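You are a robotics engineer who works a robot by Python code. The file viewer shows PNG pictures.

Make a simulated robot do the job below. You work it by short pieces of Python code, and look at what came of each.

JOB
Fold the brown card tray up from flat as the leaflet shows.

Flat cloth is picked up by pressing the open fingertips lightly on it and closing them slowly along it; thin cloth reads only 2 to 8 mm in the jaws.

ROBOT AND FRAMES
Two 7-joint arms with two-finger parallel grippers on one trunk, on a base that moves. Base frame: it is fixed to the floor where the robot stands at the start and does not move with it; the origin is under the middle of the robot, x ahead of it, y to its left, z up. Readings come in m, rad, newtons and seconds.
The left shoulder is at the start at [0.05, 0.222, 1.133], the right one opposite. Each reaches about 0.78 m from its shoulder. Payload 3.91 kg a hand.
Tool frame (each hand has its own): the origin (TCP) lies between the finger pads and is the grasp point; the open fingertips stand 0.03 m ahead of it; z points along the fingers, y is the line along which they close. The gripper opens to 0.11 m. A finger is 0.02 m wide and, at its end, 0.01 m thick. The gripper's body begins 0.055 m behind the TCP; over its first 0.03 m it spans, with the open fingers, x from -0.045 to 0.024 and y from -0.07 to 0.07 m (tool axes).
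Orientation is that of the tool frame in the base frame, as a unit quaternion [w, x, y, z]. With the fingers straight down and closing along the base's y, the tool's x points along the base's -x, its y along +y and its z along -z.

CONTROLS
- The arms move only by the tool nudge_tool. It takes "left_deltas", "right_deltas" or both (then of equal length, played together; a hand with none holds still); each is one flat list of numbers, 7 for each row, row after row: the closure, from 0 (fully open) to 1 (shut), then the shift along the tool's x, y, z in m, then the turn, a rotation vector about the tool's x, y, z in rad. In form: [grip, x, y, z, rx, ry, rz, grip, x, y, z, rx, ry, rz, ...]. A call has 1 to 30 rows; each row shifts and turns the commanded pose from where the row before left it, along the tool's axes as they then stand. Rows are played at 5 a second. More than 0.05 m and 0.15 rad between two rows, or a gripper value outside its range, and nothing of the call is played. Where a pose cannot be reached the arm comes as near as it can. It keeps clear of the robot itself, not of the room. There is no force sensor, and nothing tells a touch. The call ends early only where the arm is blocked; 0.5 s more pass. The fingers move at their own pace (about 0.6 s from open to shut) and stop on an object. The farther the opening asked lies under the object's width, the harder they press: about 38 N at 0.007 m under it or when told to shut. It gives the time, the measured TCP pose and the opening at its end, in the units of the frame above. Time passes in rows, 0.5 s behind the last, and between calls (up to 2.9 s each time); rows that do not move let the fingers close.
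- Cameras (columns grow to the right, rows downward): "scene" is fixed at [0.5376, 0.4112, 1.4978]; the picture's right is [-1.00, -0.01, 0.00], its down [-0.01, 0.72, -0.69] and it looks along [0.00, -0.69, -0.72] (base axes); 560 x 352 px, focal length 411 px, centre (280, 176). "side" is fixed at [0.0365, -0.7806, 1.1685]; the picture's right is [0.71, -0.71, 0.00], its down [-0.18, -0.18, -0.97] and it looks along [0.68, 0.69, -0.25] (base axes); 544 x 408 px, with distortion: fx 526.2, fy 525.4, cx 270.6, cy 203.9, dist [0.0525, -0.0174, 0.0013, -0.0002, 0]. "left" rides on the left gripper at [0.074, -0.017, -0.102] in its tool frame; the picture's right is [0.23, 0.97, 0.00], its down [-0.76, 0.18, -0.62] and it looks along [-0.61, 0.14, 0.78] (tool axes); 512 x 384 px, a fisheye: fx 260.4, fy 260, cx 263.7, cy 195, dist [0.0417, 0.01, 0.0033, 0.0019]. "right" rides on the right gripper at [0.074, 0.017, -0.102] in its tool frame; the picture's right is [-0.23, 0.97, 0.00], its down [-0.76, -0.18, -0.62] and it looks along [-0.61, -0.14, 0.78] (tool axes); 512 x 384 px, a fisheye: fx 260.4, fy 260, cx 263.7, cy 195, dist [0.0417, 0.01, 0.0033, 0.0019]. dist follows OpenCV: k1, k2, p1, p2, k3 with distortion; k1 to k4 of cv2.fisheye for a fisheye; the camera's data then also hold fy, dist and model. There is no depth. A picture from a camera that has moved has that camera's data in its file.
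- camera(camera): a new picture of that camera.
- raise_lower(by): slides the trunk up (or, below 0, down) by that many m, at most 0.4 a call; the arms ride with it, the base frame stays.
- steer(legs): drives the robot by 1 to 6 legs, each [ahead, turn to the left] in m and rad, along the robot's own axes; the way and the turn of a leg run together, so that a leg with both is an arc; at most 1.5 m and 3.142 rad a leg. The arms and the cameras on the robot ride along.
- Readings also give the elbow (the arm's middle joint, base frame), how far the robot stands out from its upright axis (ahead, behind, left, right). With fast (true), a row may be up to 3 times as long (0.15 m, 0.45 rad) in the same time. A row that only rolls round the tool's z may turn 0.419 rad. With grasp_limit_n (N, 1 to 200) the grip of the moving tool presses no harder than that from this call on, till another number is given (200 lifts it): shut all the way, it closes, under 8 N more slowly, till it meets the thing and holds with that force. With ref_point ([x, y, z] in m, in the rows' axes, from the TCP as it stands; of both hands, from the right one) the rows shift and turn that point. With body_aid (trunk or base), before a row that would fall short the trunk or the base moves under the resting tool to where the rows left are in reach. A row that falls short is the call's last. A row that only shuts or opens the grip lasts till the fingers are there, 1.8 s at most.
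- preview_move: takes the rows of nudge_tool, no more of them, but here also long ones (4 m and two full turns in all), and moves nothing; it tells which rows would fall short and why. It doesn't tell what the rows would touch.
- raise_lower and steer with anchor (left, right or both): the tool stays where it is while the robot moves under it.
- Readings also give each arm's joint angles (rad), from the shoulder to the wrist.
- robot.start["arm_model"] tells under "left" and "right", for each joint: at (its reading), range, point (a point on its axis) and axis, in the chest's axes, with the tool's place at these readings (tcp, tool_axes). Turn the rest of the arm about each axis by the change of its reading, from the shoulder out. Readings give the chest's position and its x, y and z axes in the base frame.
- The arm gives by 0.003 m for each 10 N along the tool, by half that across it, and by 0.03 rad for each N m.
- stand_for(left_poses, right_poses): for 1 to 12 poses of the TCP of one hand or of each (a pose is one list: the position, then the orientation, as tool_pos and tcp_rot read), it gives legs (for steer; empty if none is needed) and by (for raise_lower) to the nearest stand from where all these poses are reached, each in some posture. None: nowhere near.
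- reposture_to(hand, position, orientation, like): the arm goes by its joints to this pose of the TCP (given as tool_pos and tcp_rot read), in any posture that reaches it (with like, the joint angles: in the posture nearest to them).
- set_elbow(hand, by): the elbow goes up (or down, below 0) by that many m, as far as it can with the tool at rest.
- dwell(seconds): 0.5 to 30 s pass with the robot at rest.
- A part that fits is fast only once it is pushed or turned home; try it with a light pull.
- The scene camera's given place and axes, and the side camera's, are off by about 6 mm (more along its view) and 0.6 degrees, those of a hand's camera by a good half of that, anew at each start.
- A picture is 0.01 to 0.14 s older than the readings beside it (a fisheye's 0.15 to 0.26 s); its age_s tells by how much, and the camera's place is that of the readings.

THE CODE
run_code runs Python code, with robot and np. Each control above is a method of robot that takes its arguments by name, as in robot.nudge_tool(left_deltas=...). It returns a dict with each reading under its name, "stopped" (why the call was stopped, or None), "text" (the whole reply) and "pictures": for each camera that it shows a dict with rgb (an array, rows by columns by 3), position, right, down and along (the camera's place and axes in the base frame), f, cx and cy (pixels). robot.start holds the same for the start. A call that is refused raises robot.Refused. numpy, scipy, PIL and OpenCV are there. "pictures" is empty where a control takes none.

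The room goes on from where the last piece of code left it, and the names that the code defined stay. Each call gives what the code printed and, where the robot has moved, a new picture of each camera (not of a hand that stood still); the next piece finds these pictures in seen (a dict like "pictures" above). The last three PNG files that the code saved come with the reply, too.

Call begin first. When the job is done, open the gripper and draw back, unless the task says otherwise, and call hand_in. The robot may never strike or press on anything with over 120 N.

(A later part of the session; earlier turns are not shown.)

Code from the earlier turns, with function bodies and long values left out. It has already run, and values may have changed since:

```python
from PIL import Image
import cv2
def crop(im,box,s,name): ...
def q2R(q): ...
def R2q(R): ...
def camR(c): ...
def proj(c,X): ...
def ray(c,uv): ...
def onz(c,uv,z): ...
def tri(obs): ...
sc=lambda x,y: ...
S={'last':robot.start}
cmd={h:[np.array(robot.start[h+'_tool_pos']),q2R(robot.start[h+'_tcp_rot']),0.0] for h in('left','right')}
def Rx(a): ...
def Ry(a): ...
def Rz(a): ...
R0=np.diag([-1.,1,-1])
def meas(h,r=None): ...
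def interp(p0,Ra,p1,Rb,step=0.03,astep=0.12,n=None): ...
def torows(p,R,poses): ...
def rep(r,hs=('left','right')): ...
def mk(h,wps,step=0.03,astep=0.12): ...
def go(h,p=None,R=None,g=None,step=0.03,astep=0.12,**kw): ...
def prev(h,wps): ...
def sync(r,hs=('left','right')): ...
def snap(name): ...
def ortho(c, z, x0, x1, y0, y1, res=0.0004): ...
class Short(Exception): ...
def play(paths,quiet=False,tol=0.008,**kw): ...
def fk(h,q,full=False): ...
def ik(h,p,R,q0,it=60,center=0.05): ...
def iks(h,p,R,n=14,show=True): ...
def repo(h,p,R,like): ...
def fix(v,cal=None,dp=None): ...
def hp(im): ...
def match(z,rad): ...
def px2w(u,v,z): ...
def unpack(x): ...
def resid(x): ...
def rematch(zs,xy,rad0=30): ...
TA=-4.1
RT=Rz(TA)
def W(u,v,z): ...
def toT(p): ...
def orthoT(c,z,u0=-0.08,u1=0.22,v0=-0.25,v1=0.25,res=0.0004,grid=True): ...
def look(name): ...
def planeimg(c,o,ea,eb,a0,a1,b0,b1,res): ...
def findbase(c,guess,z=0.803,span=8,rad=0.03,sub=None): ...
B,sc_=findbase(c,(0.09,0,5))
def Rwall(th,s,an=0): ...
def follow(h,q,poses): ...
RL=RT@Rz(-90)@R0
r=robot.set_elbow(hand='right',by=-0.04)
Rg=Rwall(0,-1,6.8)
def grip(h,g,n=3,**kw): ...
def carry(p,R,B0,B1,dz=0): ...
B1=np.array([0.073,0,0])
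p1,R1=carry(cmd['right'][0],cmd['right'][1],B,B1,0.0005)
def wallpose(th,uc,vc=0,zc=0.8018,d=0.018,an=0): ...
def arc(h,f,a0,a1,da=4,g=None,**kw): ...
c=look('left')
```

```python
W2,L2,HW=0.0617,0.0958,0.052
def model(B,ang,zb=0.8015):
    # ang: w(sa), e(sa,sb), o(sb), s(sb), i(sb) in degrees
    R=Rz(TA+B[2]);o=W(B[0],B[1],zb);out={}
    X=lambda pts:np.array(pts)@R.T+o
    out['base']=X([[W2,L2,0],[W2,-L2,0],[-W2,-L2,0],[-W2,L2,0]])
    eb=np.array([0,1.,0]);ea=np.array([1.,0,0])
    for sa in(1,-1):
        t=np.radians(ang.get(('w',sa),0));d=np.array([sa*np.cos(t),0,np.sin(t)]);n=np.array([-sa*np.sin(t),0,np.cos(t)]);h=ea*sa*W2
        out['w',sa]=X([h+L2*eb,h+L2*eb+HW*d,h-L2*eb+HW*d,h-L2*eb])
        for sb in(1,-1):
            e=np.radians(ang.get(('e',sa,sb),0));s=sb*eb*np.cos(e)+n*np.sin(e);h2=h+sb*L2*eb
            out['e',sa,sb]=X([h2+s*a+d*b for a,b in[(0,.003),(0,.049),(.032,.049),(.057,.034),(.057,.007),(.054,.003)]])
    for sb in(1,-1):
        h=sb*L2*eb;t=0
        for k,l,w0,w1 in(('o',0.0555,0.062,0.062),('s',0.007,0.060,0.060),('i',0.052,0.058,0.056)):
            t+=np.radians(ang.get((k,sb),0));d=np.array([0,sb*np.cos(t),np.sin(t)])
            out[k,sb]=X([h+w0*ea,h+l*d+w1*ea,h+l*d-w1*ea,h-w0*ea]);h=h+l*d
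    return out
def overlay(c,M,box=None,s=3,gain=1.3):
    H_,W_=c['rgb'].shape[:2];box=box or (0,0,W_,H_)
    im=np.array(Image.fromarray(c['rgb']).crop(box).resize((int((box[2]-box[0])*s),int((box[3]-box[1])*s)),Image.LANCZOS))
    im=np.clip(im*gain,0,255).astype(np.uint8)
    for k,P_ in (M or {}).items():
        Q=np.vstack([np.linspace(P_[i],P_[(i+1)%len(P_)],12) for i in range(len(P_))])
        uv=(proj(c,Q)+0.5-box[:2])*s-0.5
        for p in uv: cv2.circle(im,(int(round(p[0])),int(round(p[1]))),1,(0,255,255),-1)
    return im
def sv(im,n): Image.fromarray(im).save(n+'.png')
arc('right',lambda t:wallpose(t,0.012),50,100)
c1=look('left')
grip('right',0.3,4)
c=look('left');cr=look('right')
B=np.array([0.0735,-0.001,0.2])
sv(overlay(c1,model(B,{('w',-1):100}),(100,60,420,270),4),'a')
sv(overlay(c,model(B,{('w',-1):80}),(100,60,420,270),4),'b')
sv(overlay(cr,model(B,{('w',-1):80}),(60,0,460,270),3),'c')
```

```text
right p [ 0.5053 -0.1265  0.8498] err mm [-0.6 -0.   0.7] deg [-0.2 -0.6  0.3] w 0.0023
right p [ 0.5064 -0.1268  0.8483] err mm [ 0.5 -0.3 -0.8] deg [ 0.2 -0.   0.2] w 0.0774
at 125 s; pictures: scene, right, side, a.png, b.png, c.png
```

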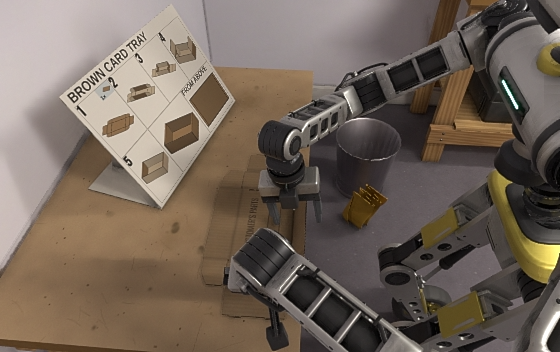

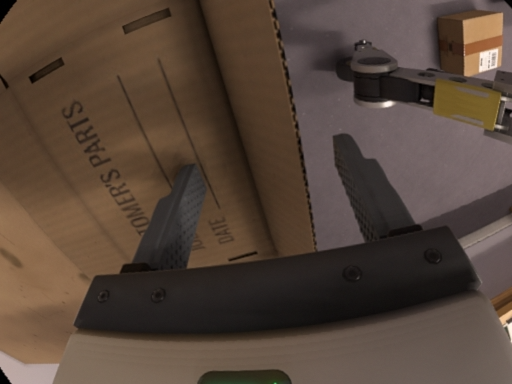

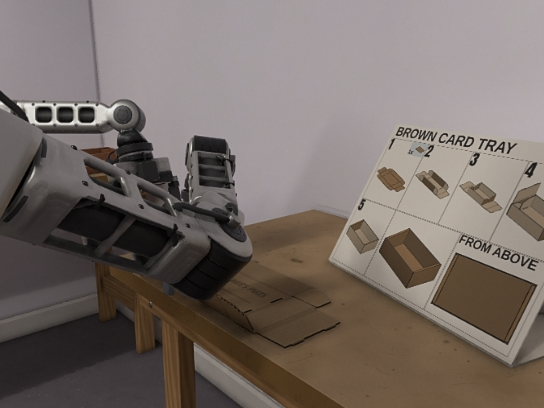

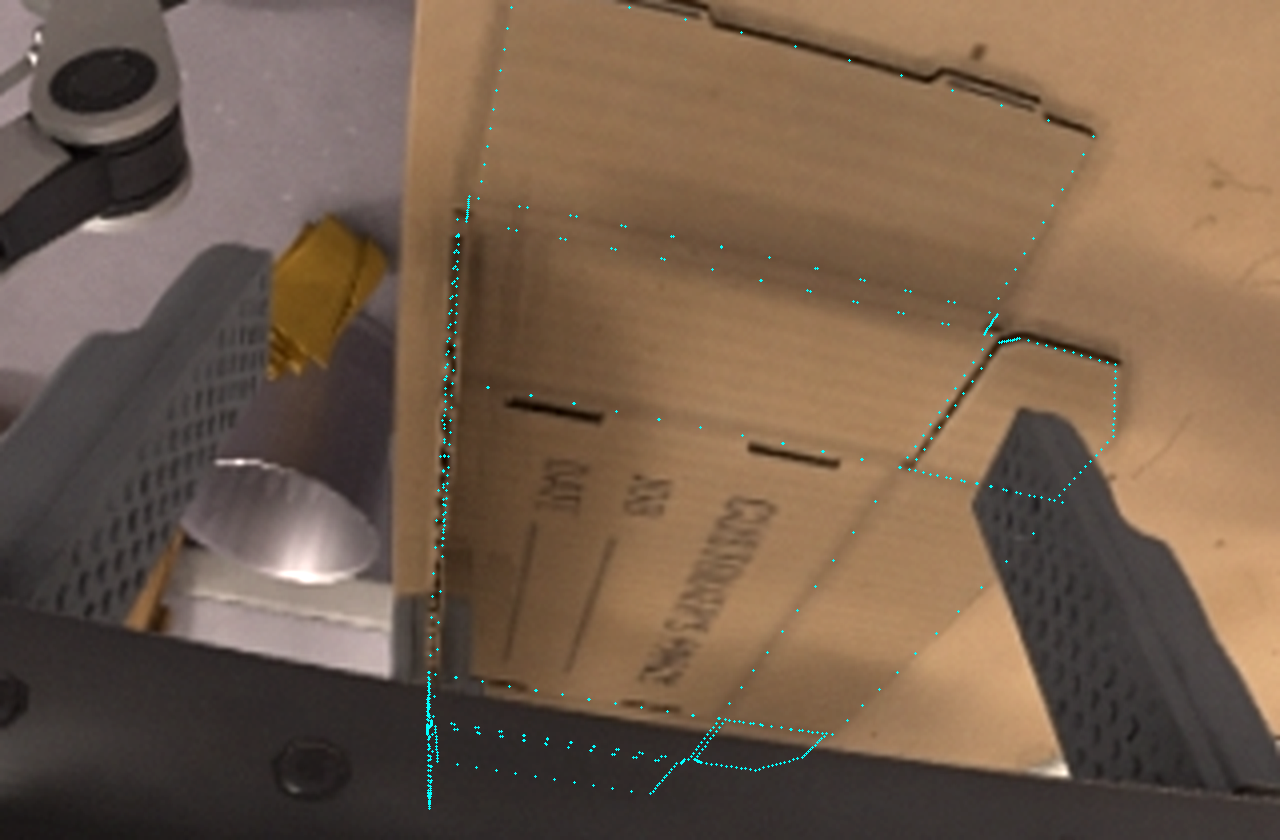

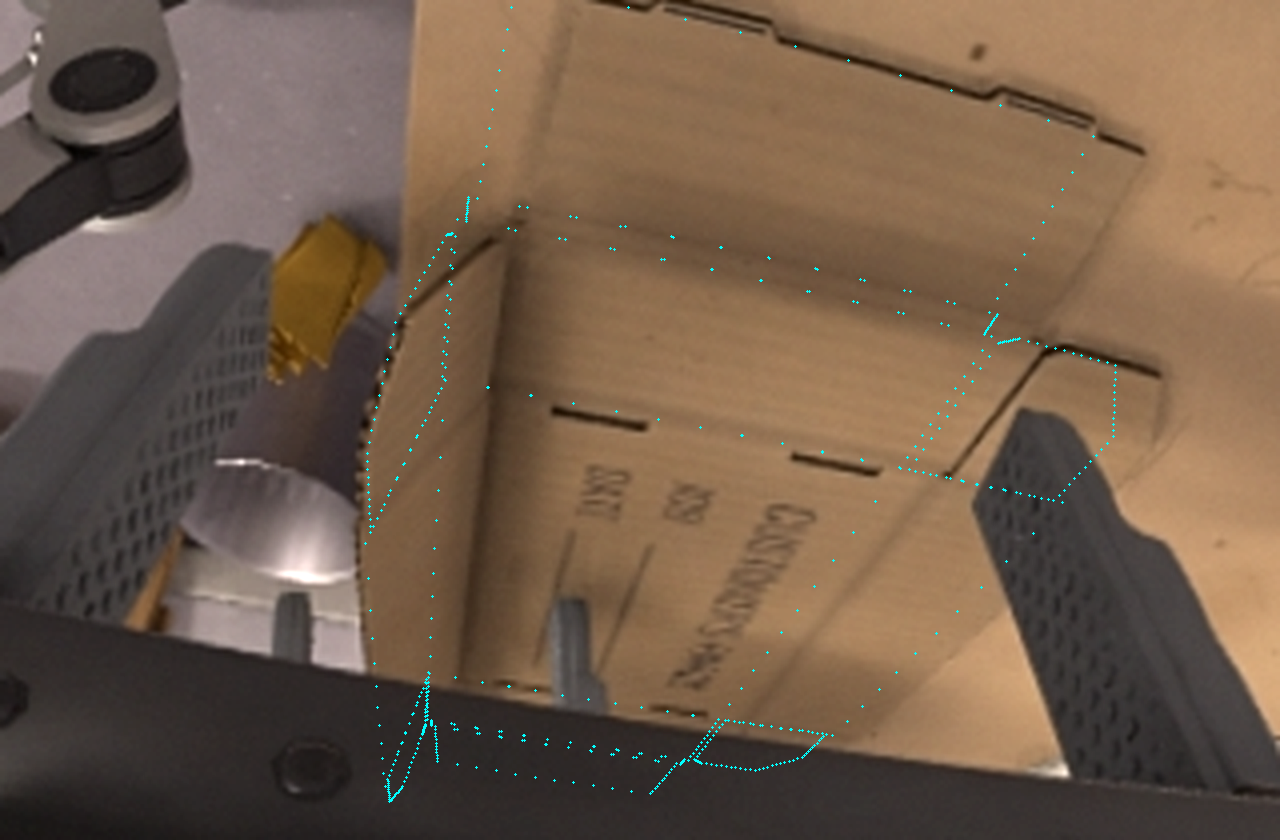

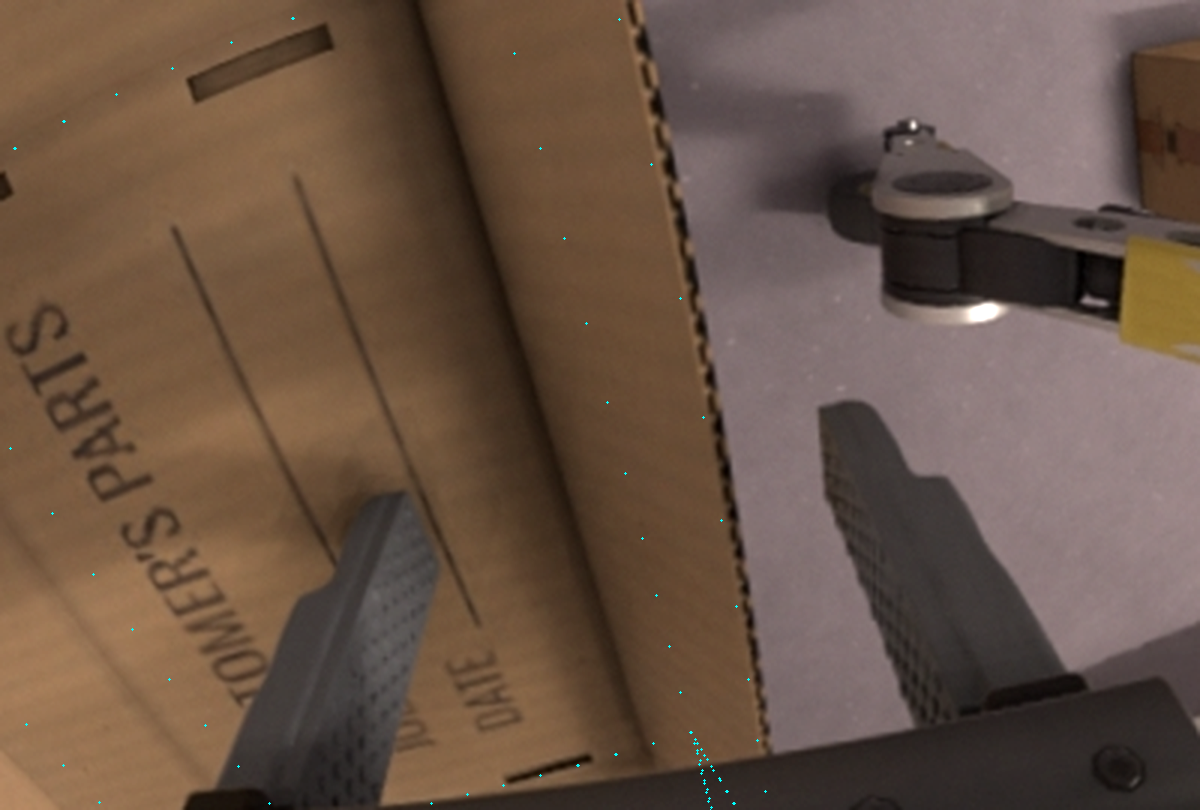

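```python
B,s_=findbase(c,(0.085,0,0),sub=(-0.045,0.045,0.0,0.08));print(B,s_)
print(findbase(cr,(0.085,0,0),sub=(-0.02,0.045,-0.08,-0.02)))
def edgefit(c,uvs,fn,rng):
    # angle for which the projected edge passes closest to the pixels
    best=[]
    for t in rng:
        Q=fn(t);uv=proj(c,np.linspace(Q[0],Q[1],400))
        best.append(np.mean([np.min(np.linalg.norm(uv-p,axis=1)) for p in np.array(uvs)]))
    i=int(np.argmin(best));return rng[i],round(best[i],2)
px=lambda box,s,pts:[(box[0]+(x+0.5)/s-0.5,box[1]+(y+0.5)/s-0.5) for x,y in pts]
print(edgefit(cr,px((60,0),3,[(716,420),(745,620),(690,270)]),lambda t:model(B,{('w',-1):t})['w',-1][1:3],np.arange(40,110,0.5)))
print(edgefit(c,px((100,60),4,[(360,570),(368,650)]),lambda t:model(B,{('w',-1):t})['w',-1][1:3],np.arange(40,110,0.5)))
```

```text
[ 0.0845  0.     -0.4   ] 0.8
(array([ 0.085, -0.001, -0.2  ]), 0.94)
(np.float64(64.5), np.float64(0.3))
(np.float64(62.5), np.float64(0.4))
at 125 s; pictures: none, as the robot has not moved
```

```python
B=np.array([0.085,-0.0005,-0.3])
go('right',*wallpose(64,0.0233,d=0.032),0.6,step=0.01,astep=0.08)
grip('right',1.0,5,grasp_limit_n=25)
for uc,vc in((0.0233,0),(-0.01,0),(-0.02,-0.04),(-0.03,-0.06)):
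    print(uc,vc,prev('right',[wallpose(t,uc,vc,d=0.032) for t in (64,80,95,110,120,125,130,135)])[:260])
```

```text
right p [ 0.4823 -0.1252  0.858 ] err mm [ 0.6 -0.5  0.5] deg [ 0.1 -0.2  0. ] w 0.0446
right p [ 0.482  -0.1251  0.8583] err mm [ 0.3 -0.4  0.8] deg [ 0.1 -0.2  0.1] w 0.002
0.0233 0 right hand would fall short: row 6, 7, 8 (row 6: the arm is stretched; short by 0.004 m and 0.07 rad; no clear posture reaches the last pose from here; it does with the base 0.1 m ahead and 0.0 to the left and the trunk moved by -0.15; with body_aid the robot 
-0.01 0 right hand would fall short: row 8 (row 8: the arm is stretched; short by 0.007 m and 0.087 rad; no clear posture reaches the last pose from here; it does with the base 0.1 m ahead and 0.0 to the left; it does with the tool turned by [-0.035, -0.524, 0.0] rad 
-0.02 -0.04 every row is in reach
-0.03 -0.06 every row is in reach
at 129 s; pictures: scene, right, side
```

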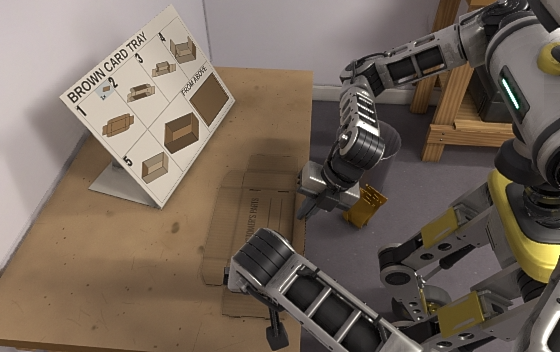

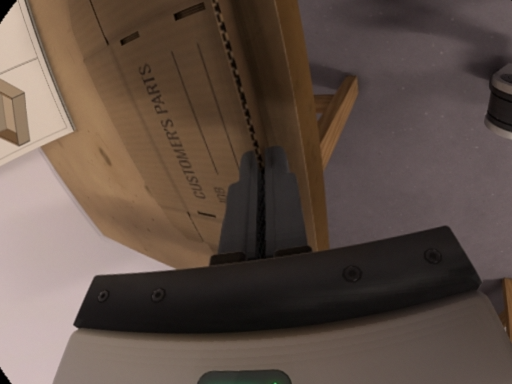

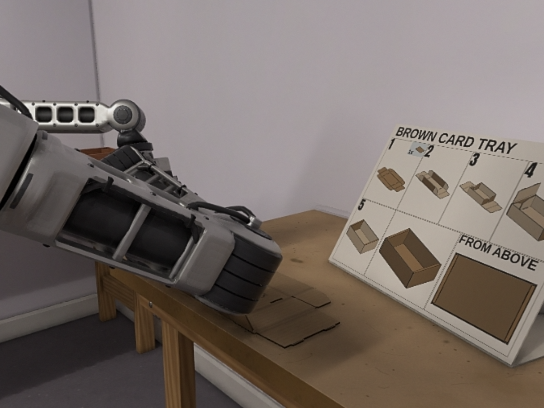

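```python
go('right',*wallpose(64,-0.02,-0.04,0.8022,0.032),step=0.008)
f=lambda t:wallpose(t,-0.02,-0.04,0.8022,0.032)
arc('right',f,64,128)
robot.dwell(seconds=1.5)
c1=look('right')
arc('right',f,128,88)
go('right',*wallpose(88,0.012,0,0.8022,0.032),step=0.008)
grip('right',0.5,4)
cr=look('right');c=look('left')
B,s_=findbase(cr,(0.074,0,0),sub=(-0.02,0.045,-0.08,-0.02));print(B,s_)
sv(overlay(c1,model((0.0417,-0.04,0),{('w',-1):128}),(60,0,460,270),3),'a')
sv(overlay(c,model(B,{('w',-1):90}),(100,60,420,270),4),'b')
sv(overlay(cr,model(B,{('w',-1):90}),(60,0,460,270),3),'c')
```

```text
right p [ 0.4364 -0.1623  0.858 ] err mm [ 0.7 -0.8  0.1] deg [ 0.1 -0.2  0.1] w 0.002
right p [ 0.5024 -0.1662  0.8523] err mm [ 1.5 -0.   1.2] deg [ 0.  -0.   0.2] w 0.002
right p [ 0.459  -0.1637  0.8636] err mm [-1.6 -0.4 -0.6] deg [-0. -0. -0.] w 0.002
right p [ 0.4955 -0.1259  0.8652] err mm [ 0.1 -0.2  1. ] deg [ 0.2  0.1 -0. ] w 0.002
right p [ 0.4955 -0.1252  0.8629] err mm [ 0.1  0.5 -1.3] deg [ 0.1  0.2 -0. ] w 0.0552
[ 0.0725 -0.0015 -0.8   ] 0.94
at 144 s; pictures: scene, right, side, a.png, b.png, c.png
```

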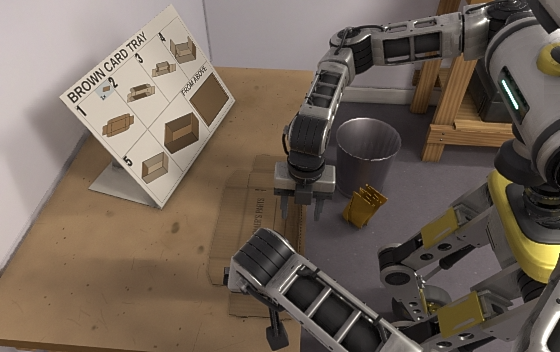

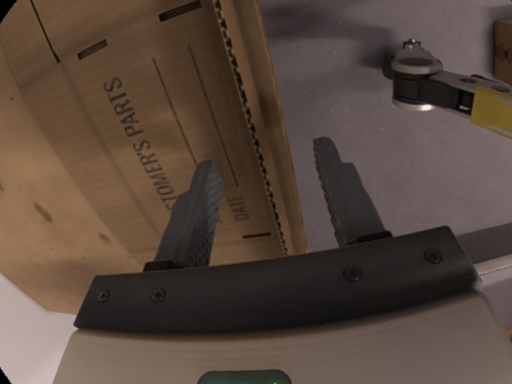

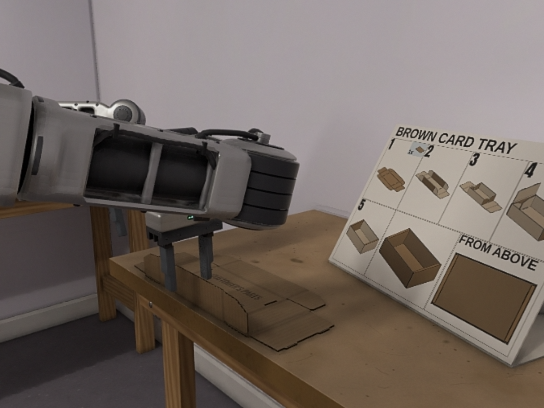

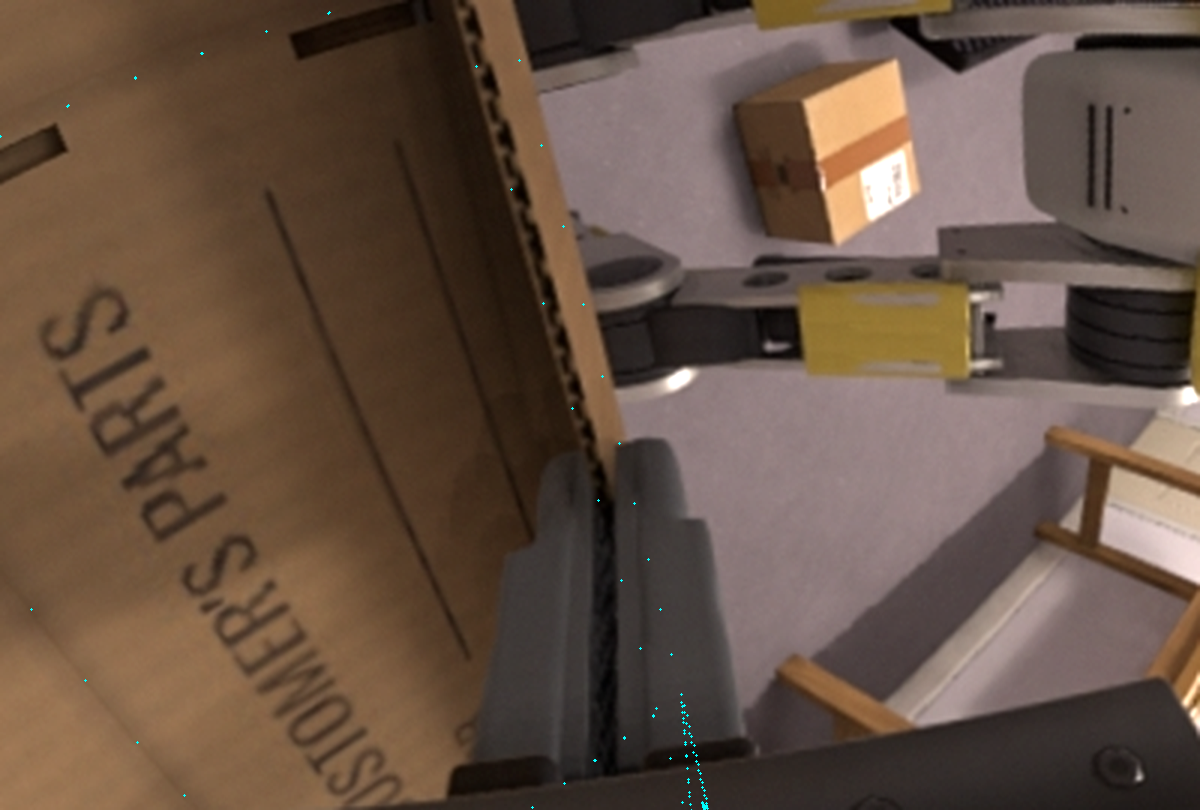

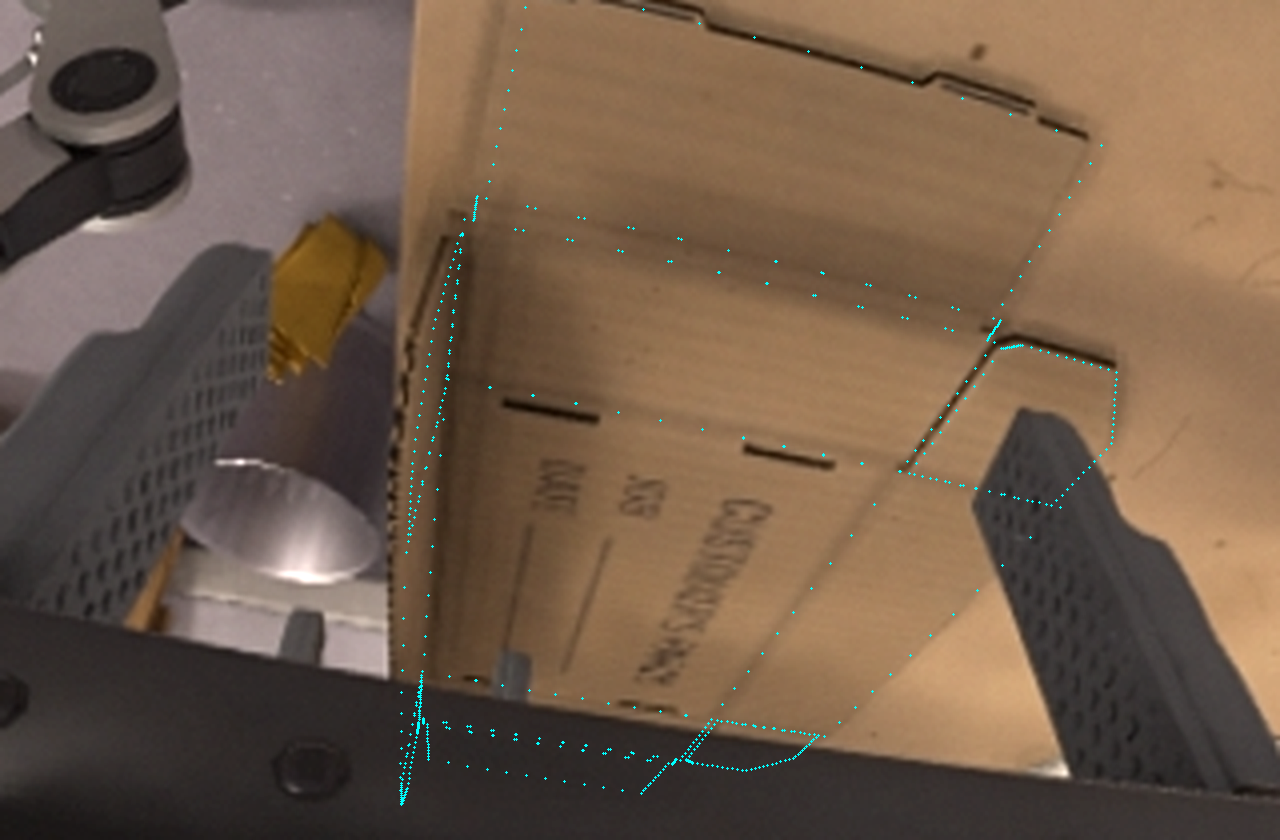

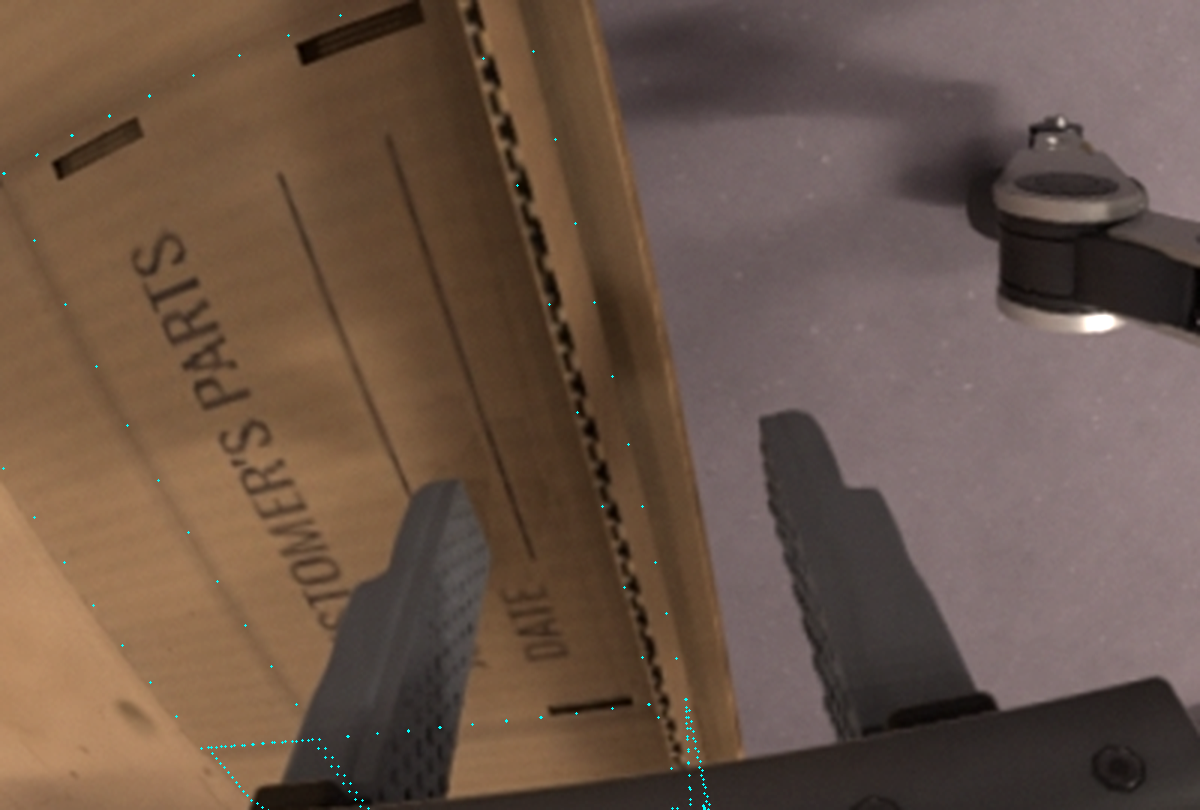

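```python
go('left',W(0.0,0.32,1.0),RL,quiet=True)
B=np.array([0.0725,-0.001,-0.3])
go('right',*wallpose(88,B[0]-W2,0,0.8018,0.028),0.8,step=0.008)
grip('right',1.0,4)
p0,Rr0=cmd['right'][:2]
def turnpose(s):
    k=np.sin(np.pi*s)
    return carry(p0,Rr0,B,(0.073-0.035*k,0.0+0.01*k,-180*s),0.014)
print(prev('right',[turnpose(s) for s in np.linspace(0,1,13)]))
go('right',p0+[0,0,0.014],step=0.005)
sv(overlay(look('scene'),None,(170,120,370,340),4),'a')
```

```text
right p [ 0.4951 -0.1267  0.8583] err mm [ 0.7 -1.1 -1.5] deg [ 0.2  0.3 -0. ] w 0.0252
right p [ 0.495  -0.1265  0.8583] err mm [ 0.6 -0.9 -1.5] deg [ 0.2  0.1 -0. ] w 0.0025
every row is in reach
right p [ 0.495  -0.1251  0.8732] err mm [ 0.6  0.5 -0.6] deg [ 0.2  0.3 -0. ] w 0.0025
at 149 s; pictures: scene, right, left, side, a.png
```

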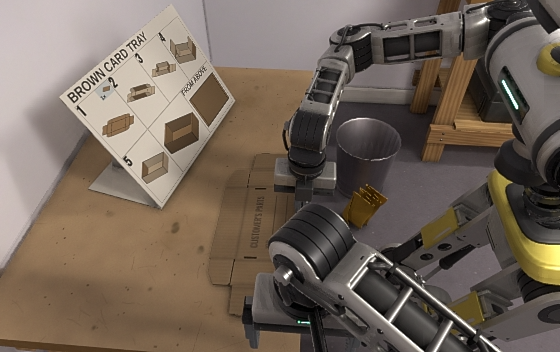

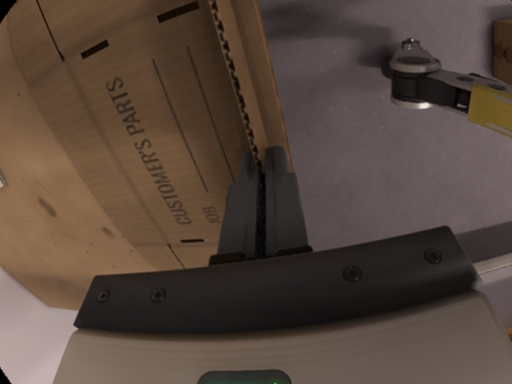

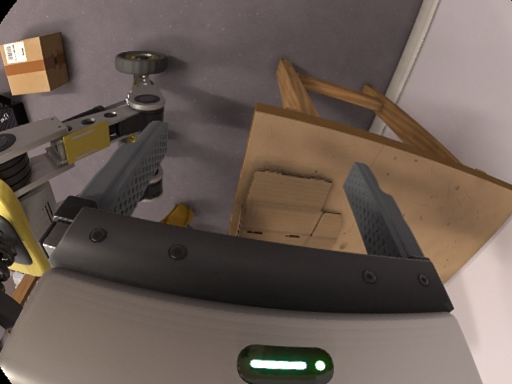

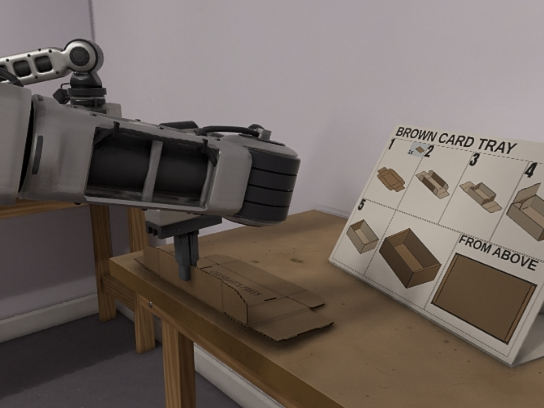

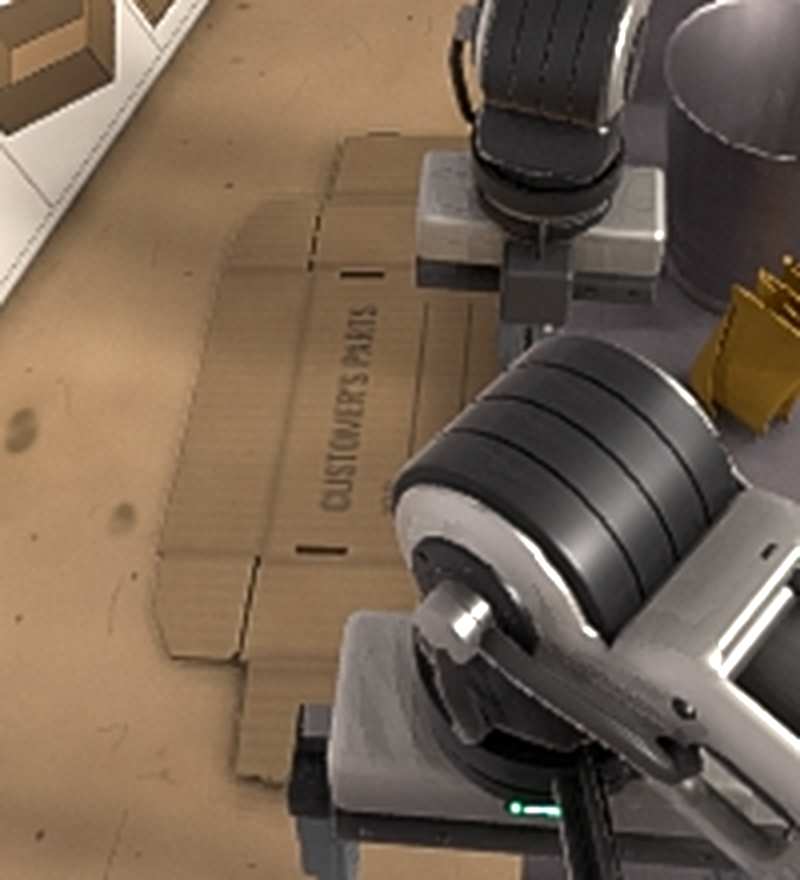

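```python
def turnpose(s,dz=0.025):
    k=np.sin(np.pi*s)
    return carry(p0,Rr0,B,(0.073-0.035*k,0.0+0.01*k,-180*s),dz)
go('right',p0+[0,0,0.025],step=0.005,quiet=True)
arc('right',lambda t:turnpose(t/180),0,180,da=5)
go('right',*turnpose(1,0.0),step=0.005)
grip('right',0.6,3)
cr=look('right');print(S['last']['right_joint angles'])
B2,s_=findbase(cr,(0.073,0,180),sub=(-0.02,0.045,-0.08,-0.02));print(B2,s_)
```

```text
right p [ 0.6199 -0.1352  0.8841] err mm [-2.   0.2 -0.7] deg [ 0.1 -0.2 -0.2] w 0.0025
right p [ 0.6209 -0.1345  0.8581] err mm [-1.   0.9 -1.7] deg [ 0.1 -0.2 -0. ] w 0.0025
right p [ 0.6208 -0.1347  0.858 ] err mm [-1.1  0.7 -1.8] deg [ 0.1 -0.2 -0. ] w 0.0441
[1.281, -0.171, -1.196, 0.606, 1.087, -1.59, 2.292]
[  0.073   0.001 179.6  ] 0.97
at 161 s; pictures: scene, right, side
```

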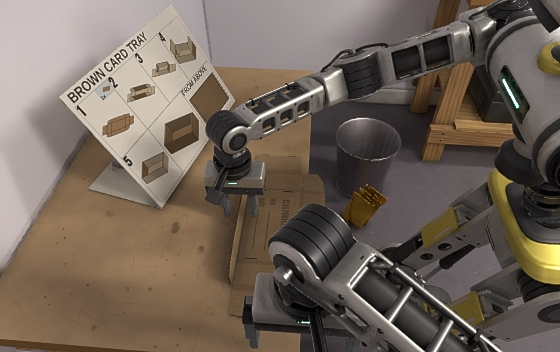

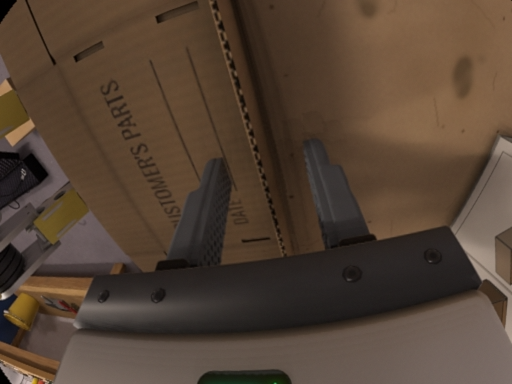

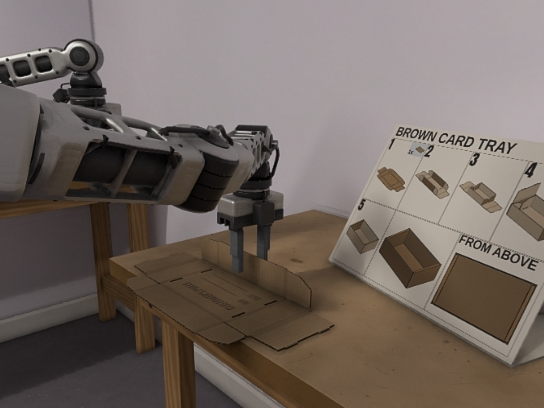

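```python
B=np.array([B2[0],B2[1],B2[2]-180])
go('right',cmd['right'][0]+[-0.01,0,0.06],step=0.015,quiet=True)
play({'right':mk('right',[(W(0.05,-0.05,0.95),RT@R0),(W(0.0,-0.10,0.95),Rwall(80,-1),0.75)],astep=0.14)},quiet=True)
play({'right':mk('right',[(W(-0.06,-0.03,0.88),Rwall(40,-1)),(W(-0.095,0.0,0.8018),Rwall(0,-1))])})
r=robot.set_elbow(hand='right',by=-0.04);S['last']=r;print(r['right_joint angles'],r['right_elbow'])
cr=look('right');crop(cr['rgb'],(150,60,400,270),3,'a.png')
```

```text
t: 171.3
left_tool_pos: [0.5076, 0.194, 0.9997]
left_tcp_rot: [-0.001, 0.732, 0.681, 0.001]
left_gripper_width: 0.11
left_joint angles: [1.48, 1.203, -1.271, 1.831, 1.593, -1.789, -0.946]
left_elbow: [0.2772, 0.3589, 1.1287]
right_tool_pos: [0.3951, -0.1213, 0.8097]
right_tcp_rot: [0.457, -0.504, 0.542, -0.494]
right_gripper_width: 0.0271
right_joint angles: [0.785, 0.07, -2.103, 1.778, -0.691, -2.016, 0.326]
right_elbow: [0.307, -0.3633, 0.9145]
right hand out of reach, approached as far as the arm can: row 12 (row 12: the arm would meet the robot's body; short by 0.012 m and 0.087 rad)
right joints allow a turn about the tool's z of: [2.967, -3.316]
trunk travel left (down, up): [-0.375, 0.107]
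robot x, y, heading: [0.0713, -0.1237, -0.07]
stands out: [0.485, 0.293, 0.559, 0.293]
chest position: [0.0693, -0.1208, 1.133]
chest axes: [[0.9975, -0.0708, 0.0], [0.0708, 0.9975, 0.0], [0.0, 0.0, 1.0]]
right p [ 0.3951 -0.1213  0.8097] err mm [ 4.3 -3.1  7.9] deg [ 0.3  5.4 -0.2] w 0.0271
Traceback (most recent call last):
  File "code33", line 5, in <module>
    play({'right':mk('right',[(W(-0.06,-0.03,0.88),Rwall(40,-1)),(W(-0.095,0.0,0.8018),Rwall(0,-1))])})
    ~~~~^^^^^^^^^^^^^^^^^^^^^^^^^^^^^^^^^^^^^^^^^^^^^^^^^^^^^^^^^^^^^^^^^^^^^^^^^^^^^^^^^^^^^^^^^^^^^^^
  File "code10", line 17, in play
    print(r['text']);rep(r,paths.keys());sync(r,paths.keys());raise Short()
                                                              ^^^^^^^^^^^^^
Short
at 171 s; pictures: scene, right, side
```

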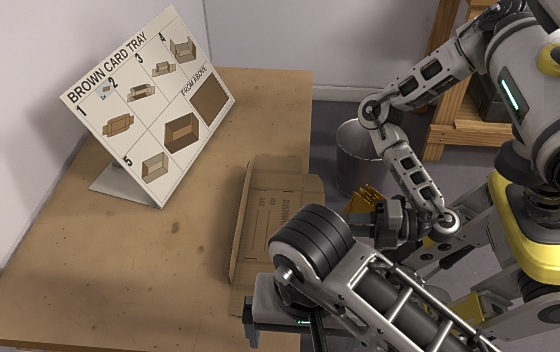

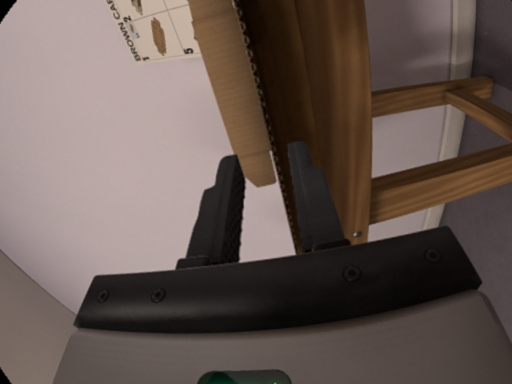

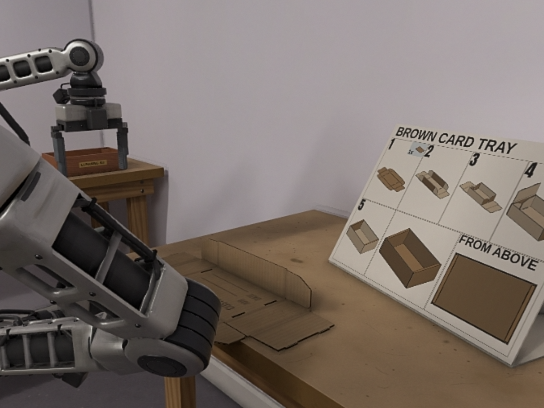

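```python
go('right',W(-0.08,0.0,0.8018),Rwall(0,-1),step=0.01,astep=0.05)
r=robot.set_elbow(hand='right',by=-0.04);S['last']=r;print(r['right_joint angles'],r['right_elbow']);rep(r,['right'])
uc=B[0]-W2
go('right',*wallpose(0,uc,0,0.8018,0.037,B[2]),0.8,step=0.008)
go('left',W(0.06,0.20,0.90),RT@Rx(-20)@Rz(-90)@R0,quiet=True)
c=look('left');sv(overlay(c,model(B,{('w',1):88}),(100,60,420,270),4),'a')
```

```text
right p [ 0.4046 -0.1211  0.8022] err mm [-1.2 -1.8  0.4] deg [ 0.3 -0.1  0.1] w 0.0271
[0.494, 0.169, -1.81, 1.672, -1.093, -1.747, 0.173] [0.2386, -0.3864, 0.8664]
right p [ 0.4046 -0.1205  0.8032] err mm [-1.2 -1.2  1.4] deg [ 0.1 -0.   0.1] w 0.0271
right p [ 0.4294 -0.1203  0.802 ] err mm [-0.7  0.3  0.2] deg [ 0.2 -0.1 -0. ] w 0.0223
at 176 s; pictures: scene, right, left, side, a.png
```

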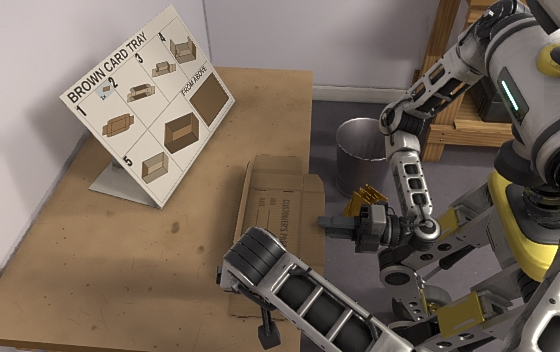

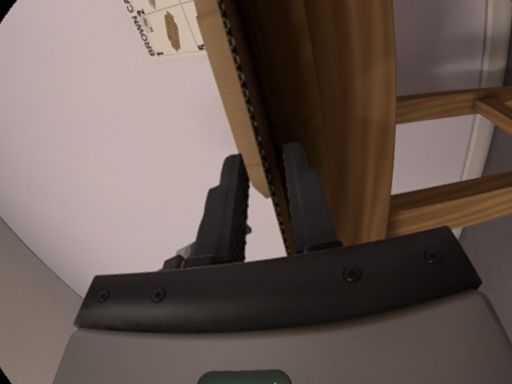

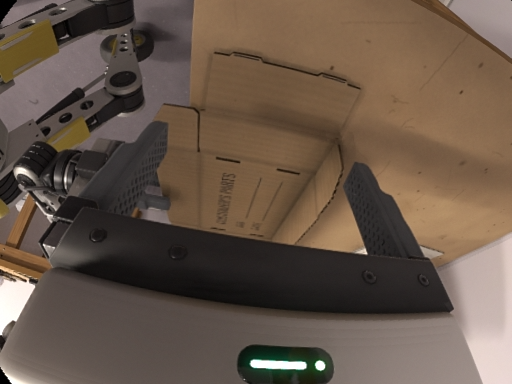

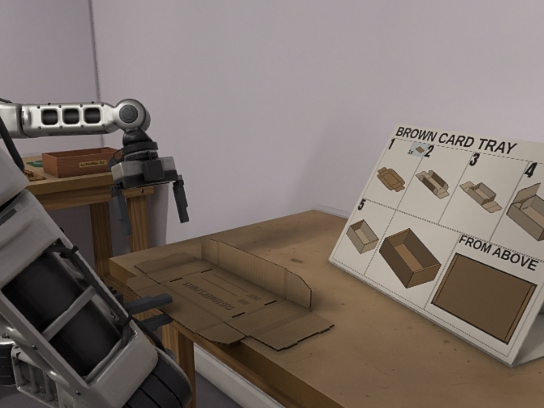

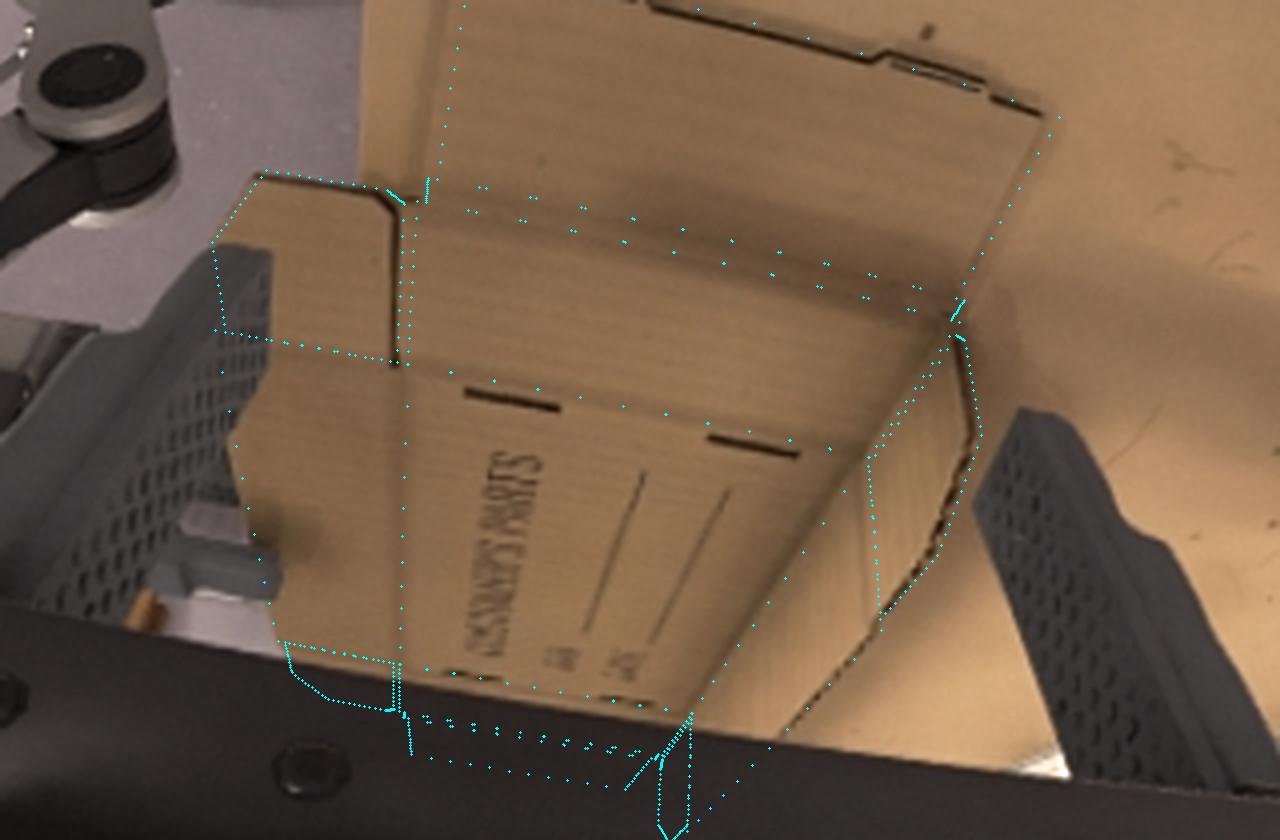

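```python
grip('right',1.0,5,grasp_limit_n=32)
arc('right',lambda t:wallpose(t,uc,0,0.8020,0.037,B[2]),0,64)
f=lambda t:wallpose(t,-0.02,-0.04,0.8022,0.037,B[2])
go('right',*f(64),step=0.008)
arc('right',f,64,120)
go('left',W(0.07,0.14,0.88),RT@Rx(-35)@Rz(-90)@R0,quiet=True)
c=look('left');Bq=(-0.02+W2,-0.04,B[2]);sv(overlay(c,model(Bq,{('w',1):88,('w',-1):120}),(100,20,420,270),4),'a')
c1=look('right');sv(overlay(c1,model(Bq,{('w',1):88,('w',-1):120}),(0,0,460,300),3),'b')
```

```text
right p [ 0.4291 -0.1201  0.8018] err mm [-1.   0.5  0. ] deg [0.2 0.1 0.1] w 0.0017
right p [ 0.4668 -0.1243  0.8651] err mm [-0.8 -0.8  2.9] deg [-0.4 -0.3  0.3] w 0.0017
right p [ 0.4341 -0.1609  0.8651] err mm [0.6 0.3 2.7] deg [-0.2 -0.5  0.5] w 0.0017
right p [ 0.4961 -0.167   0.8634] err mm [-0.1 -0.9  3.2] deg [-0.1 -0.4  0.2] w 0.0017
at 189 s; pictures: scene, right, left, side, a.png, b.png
```

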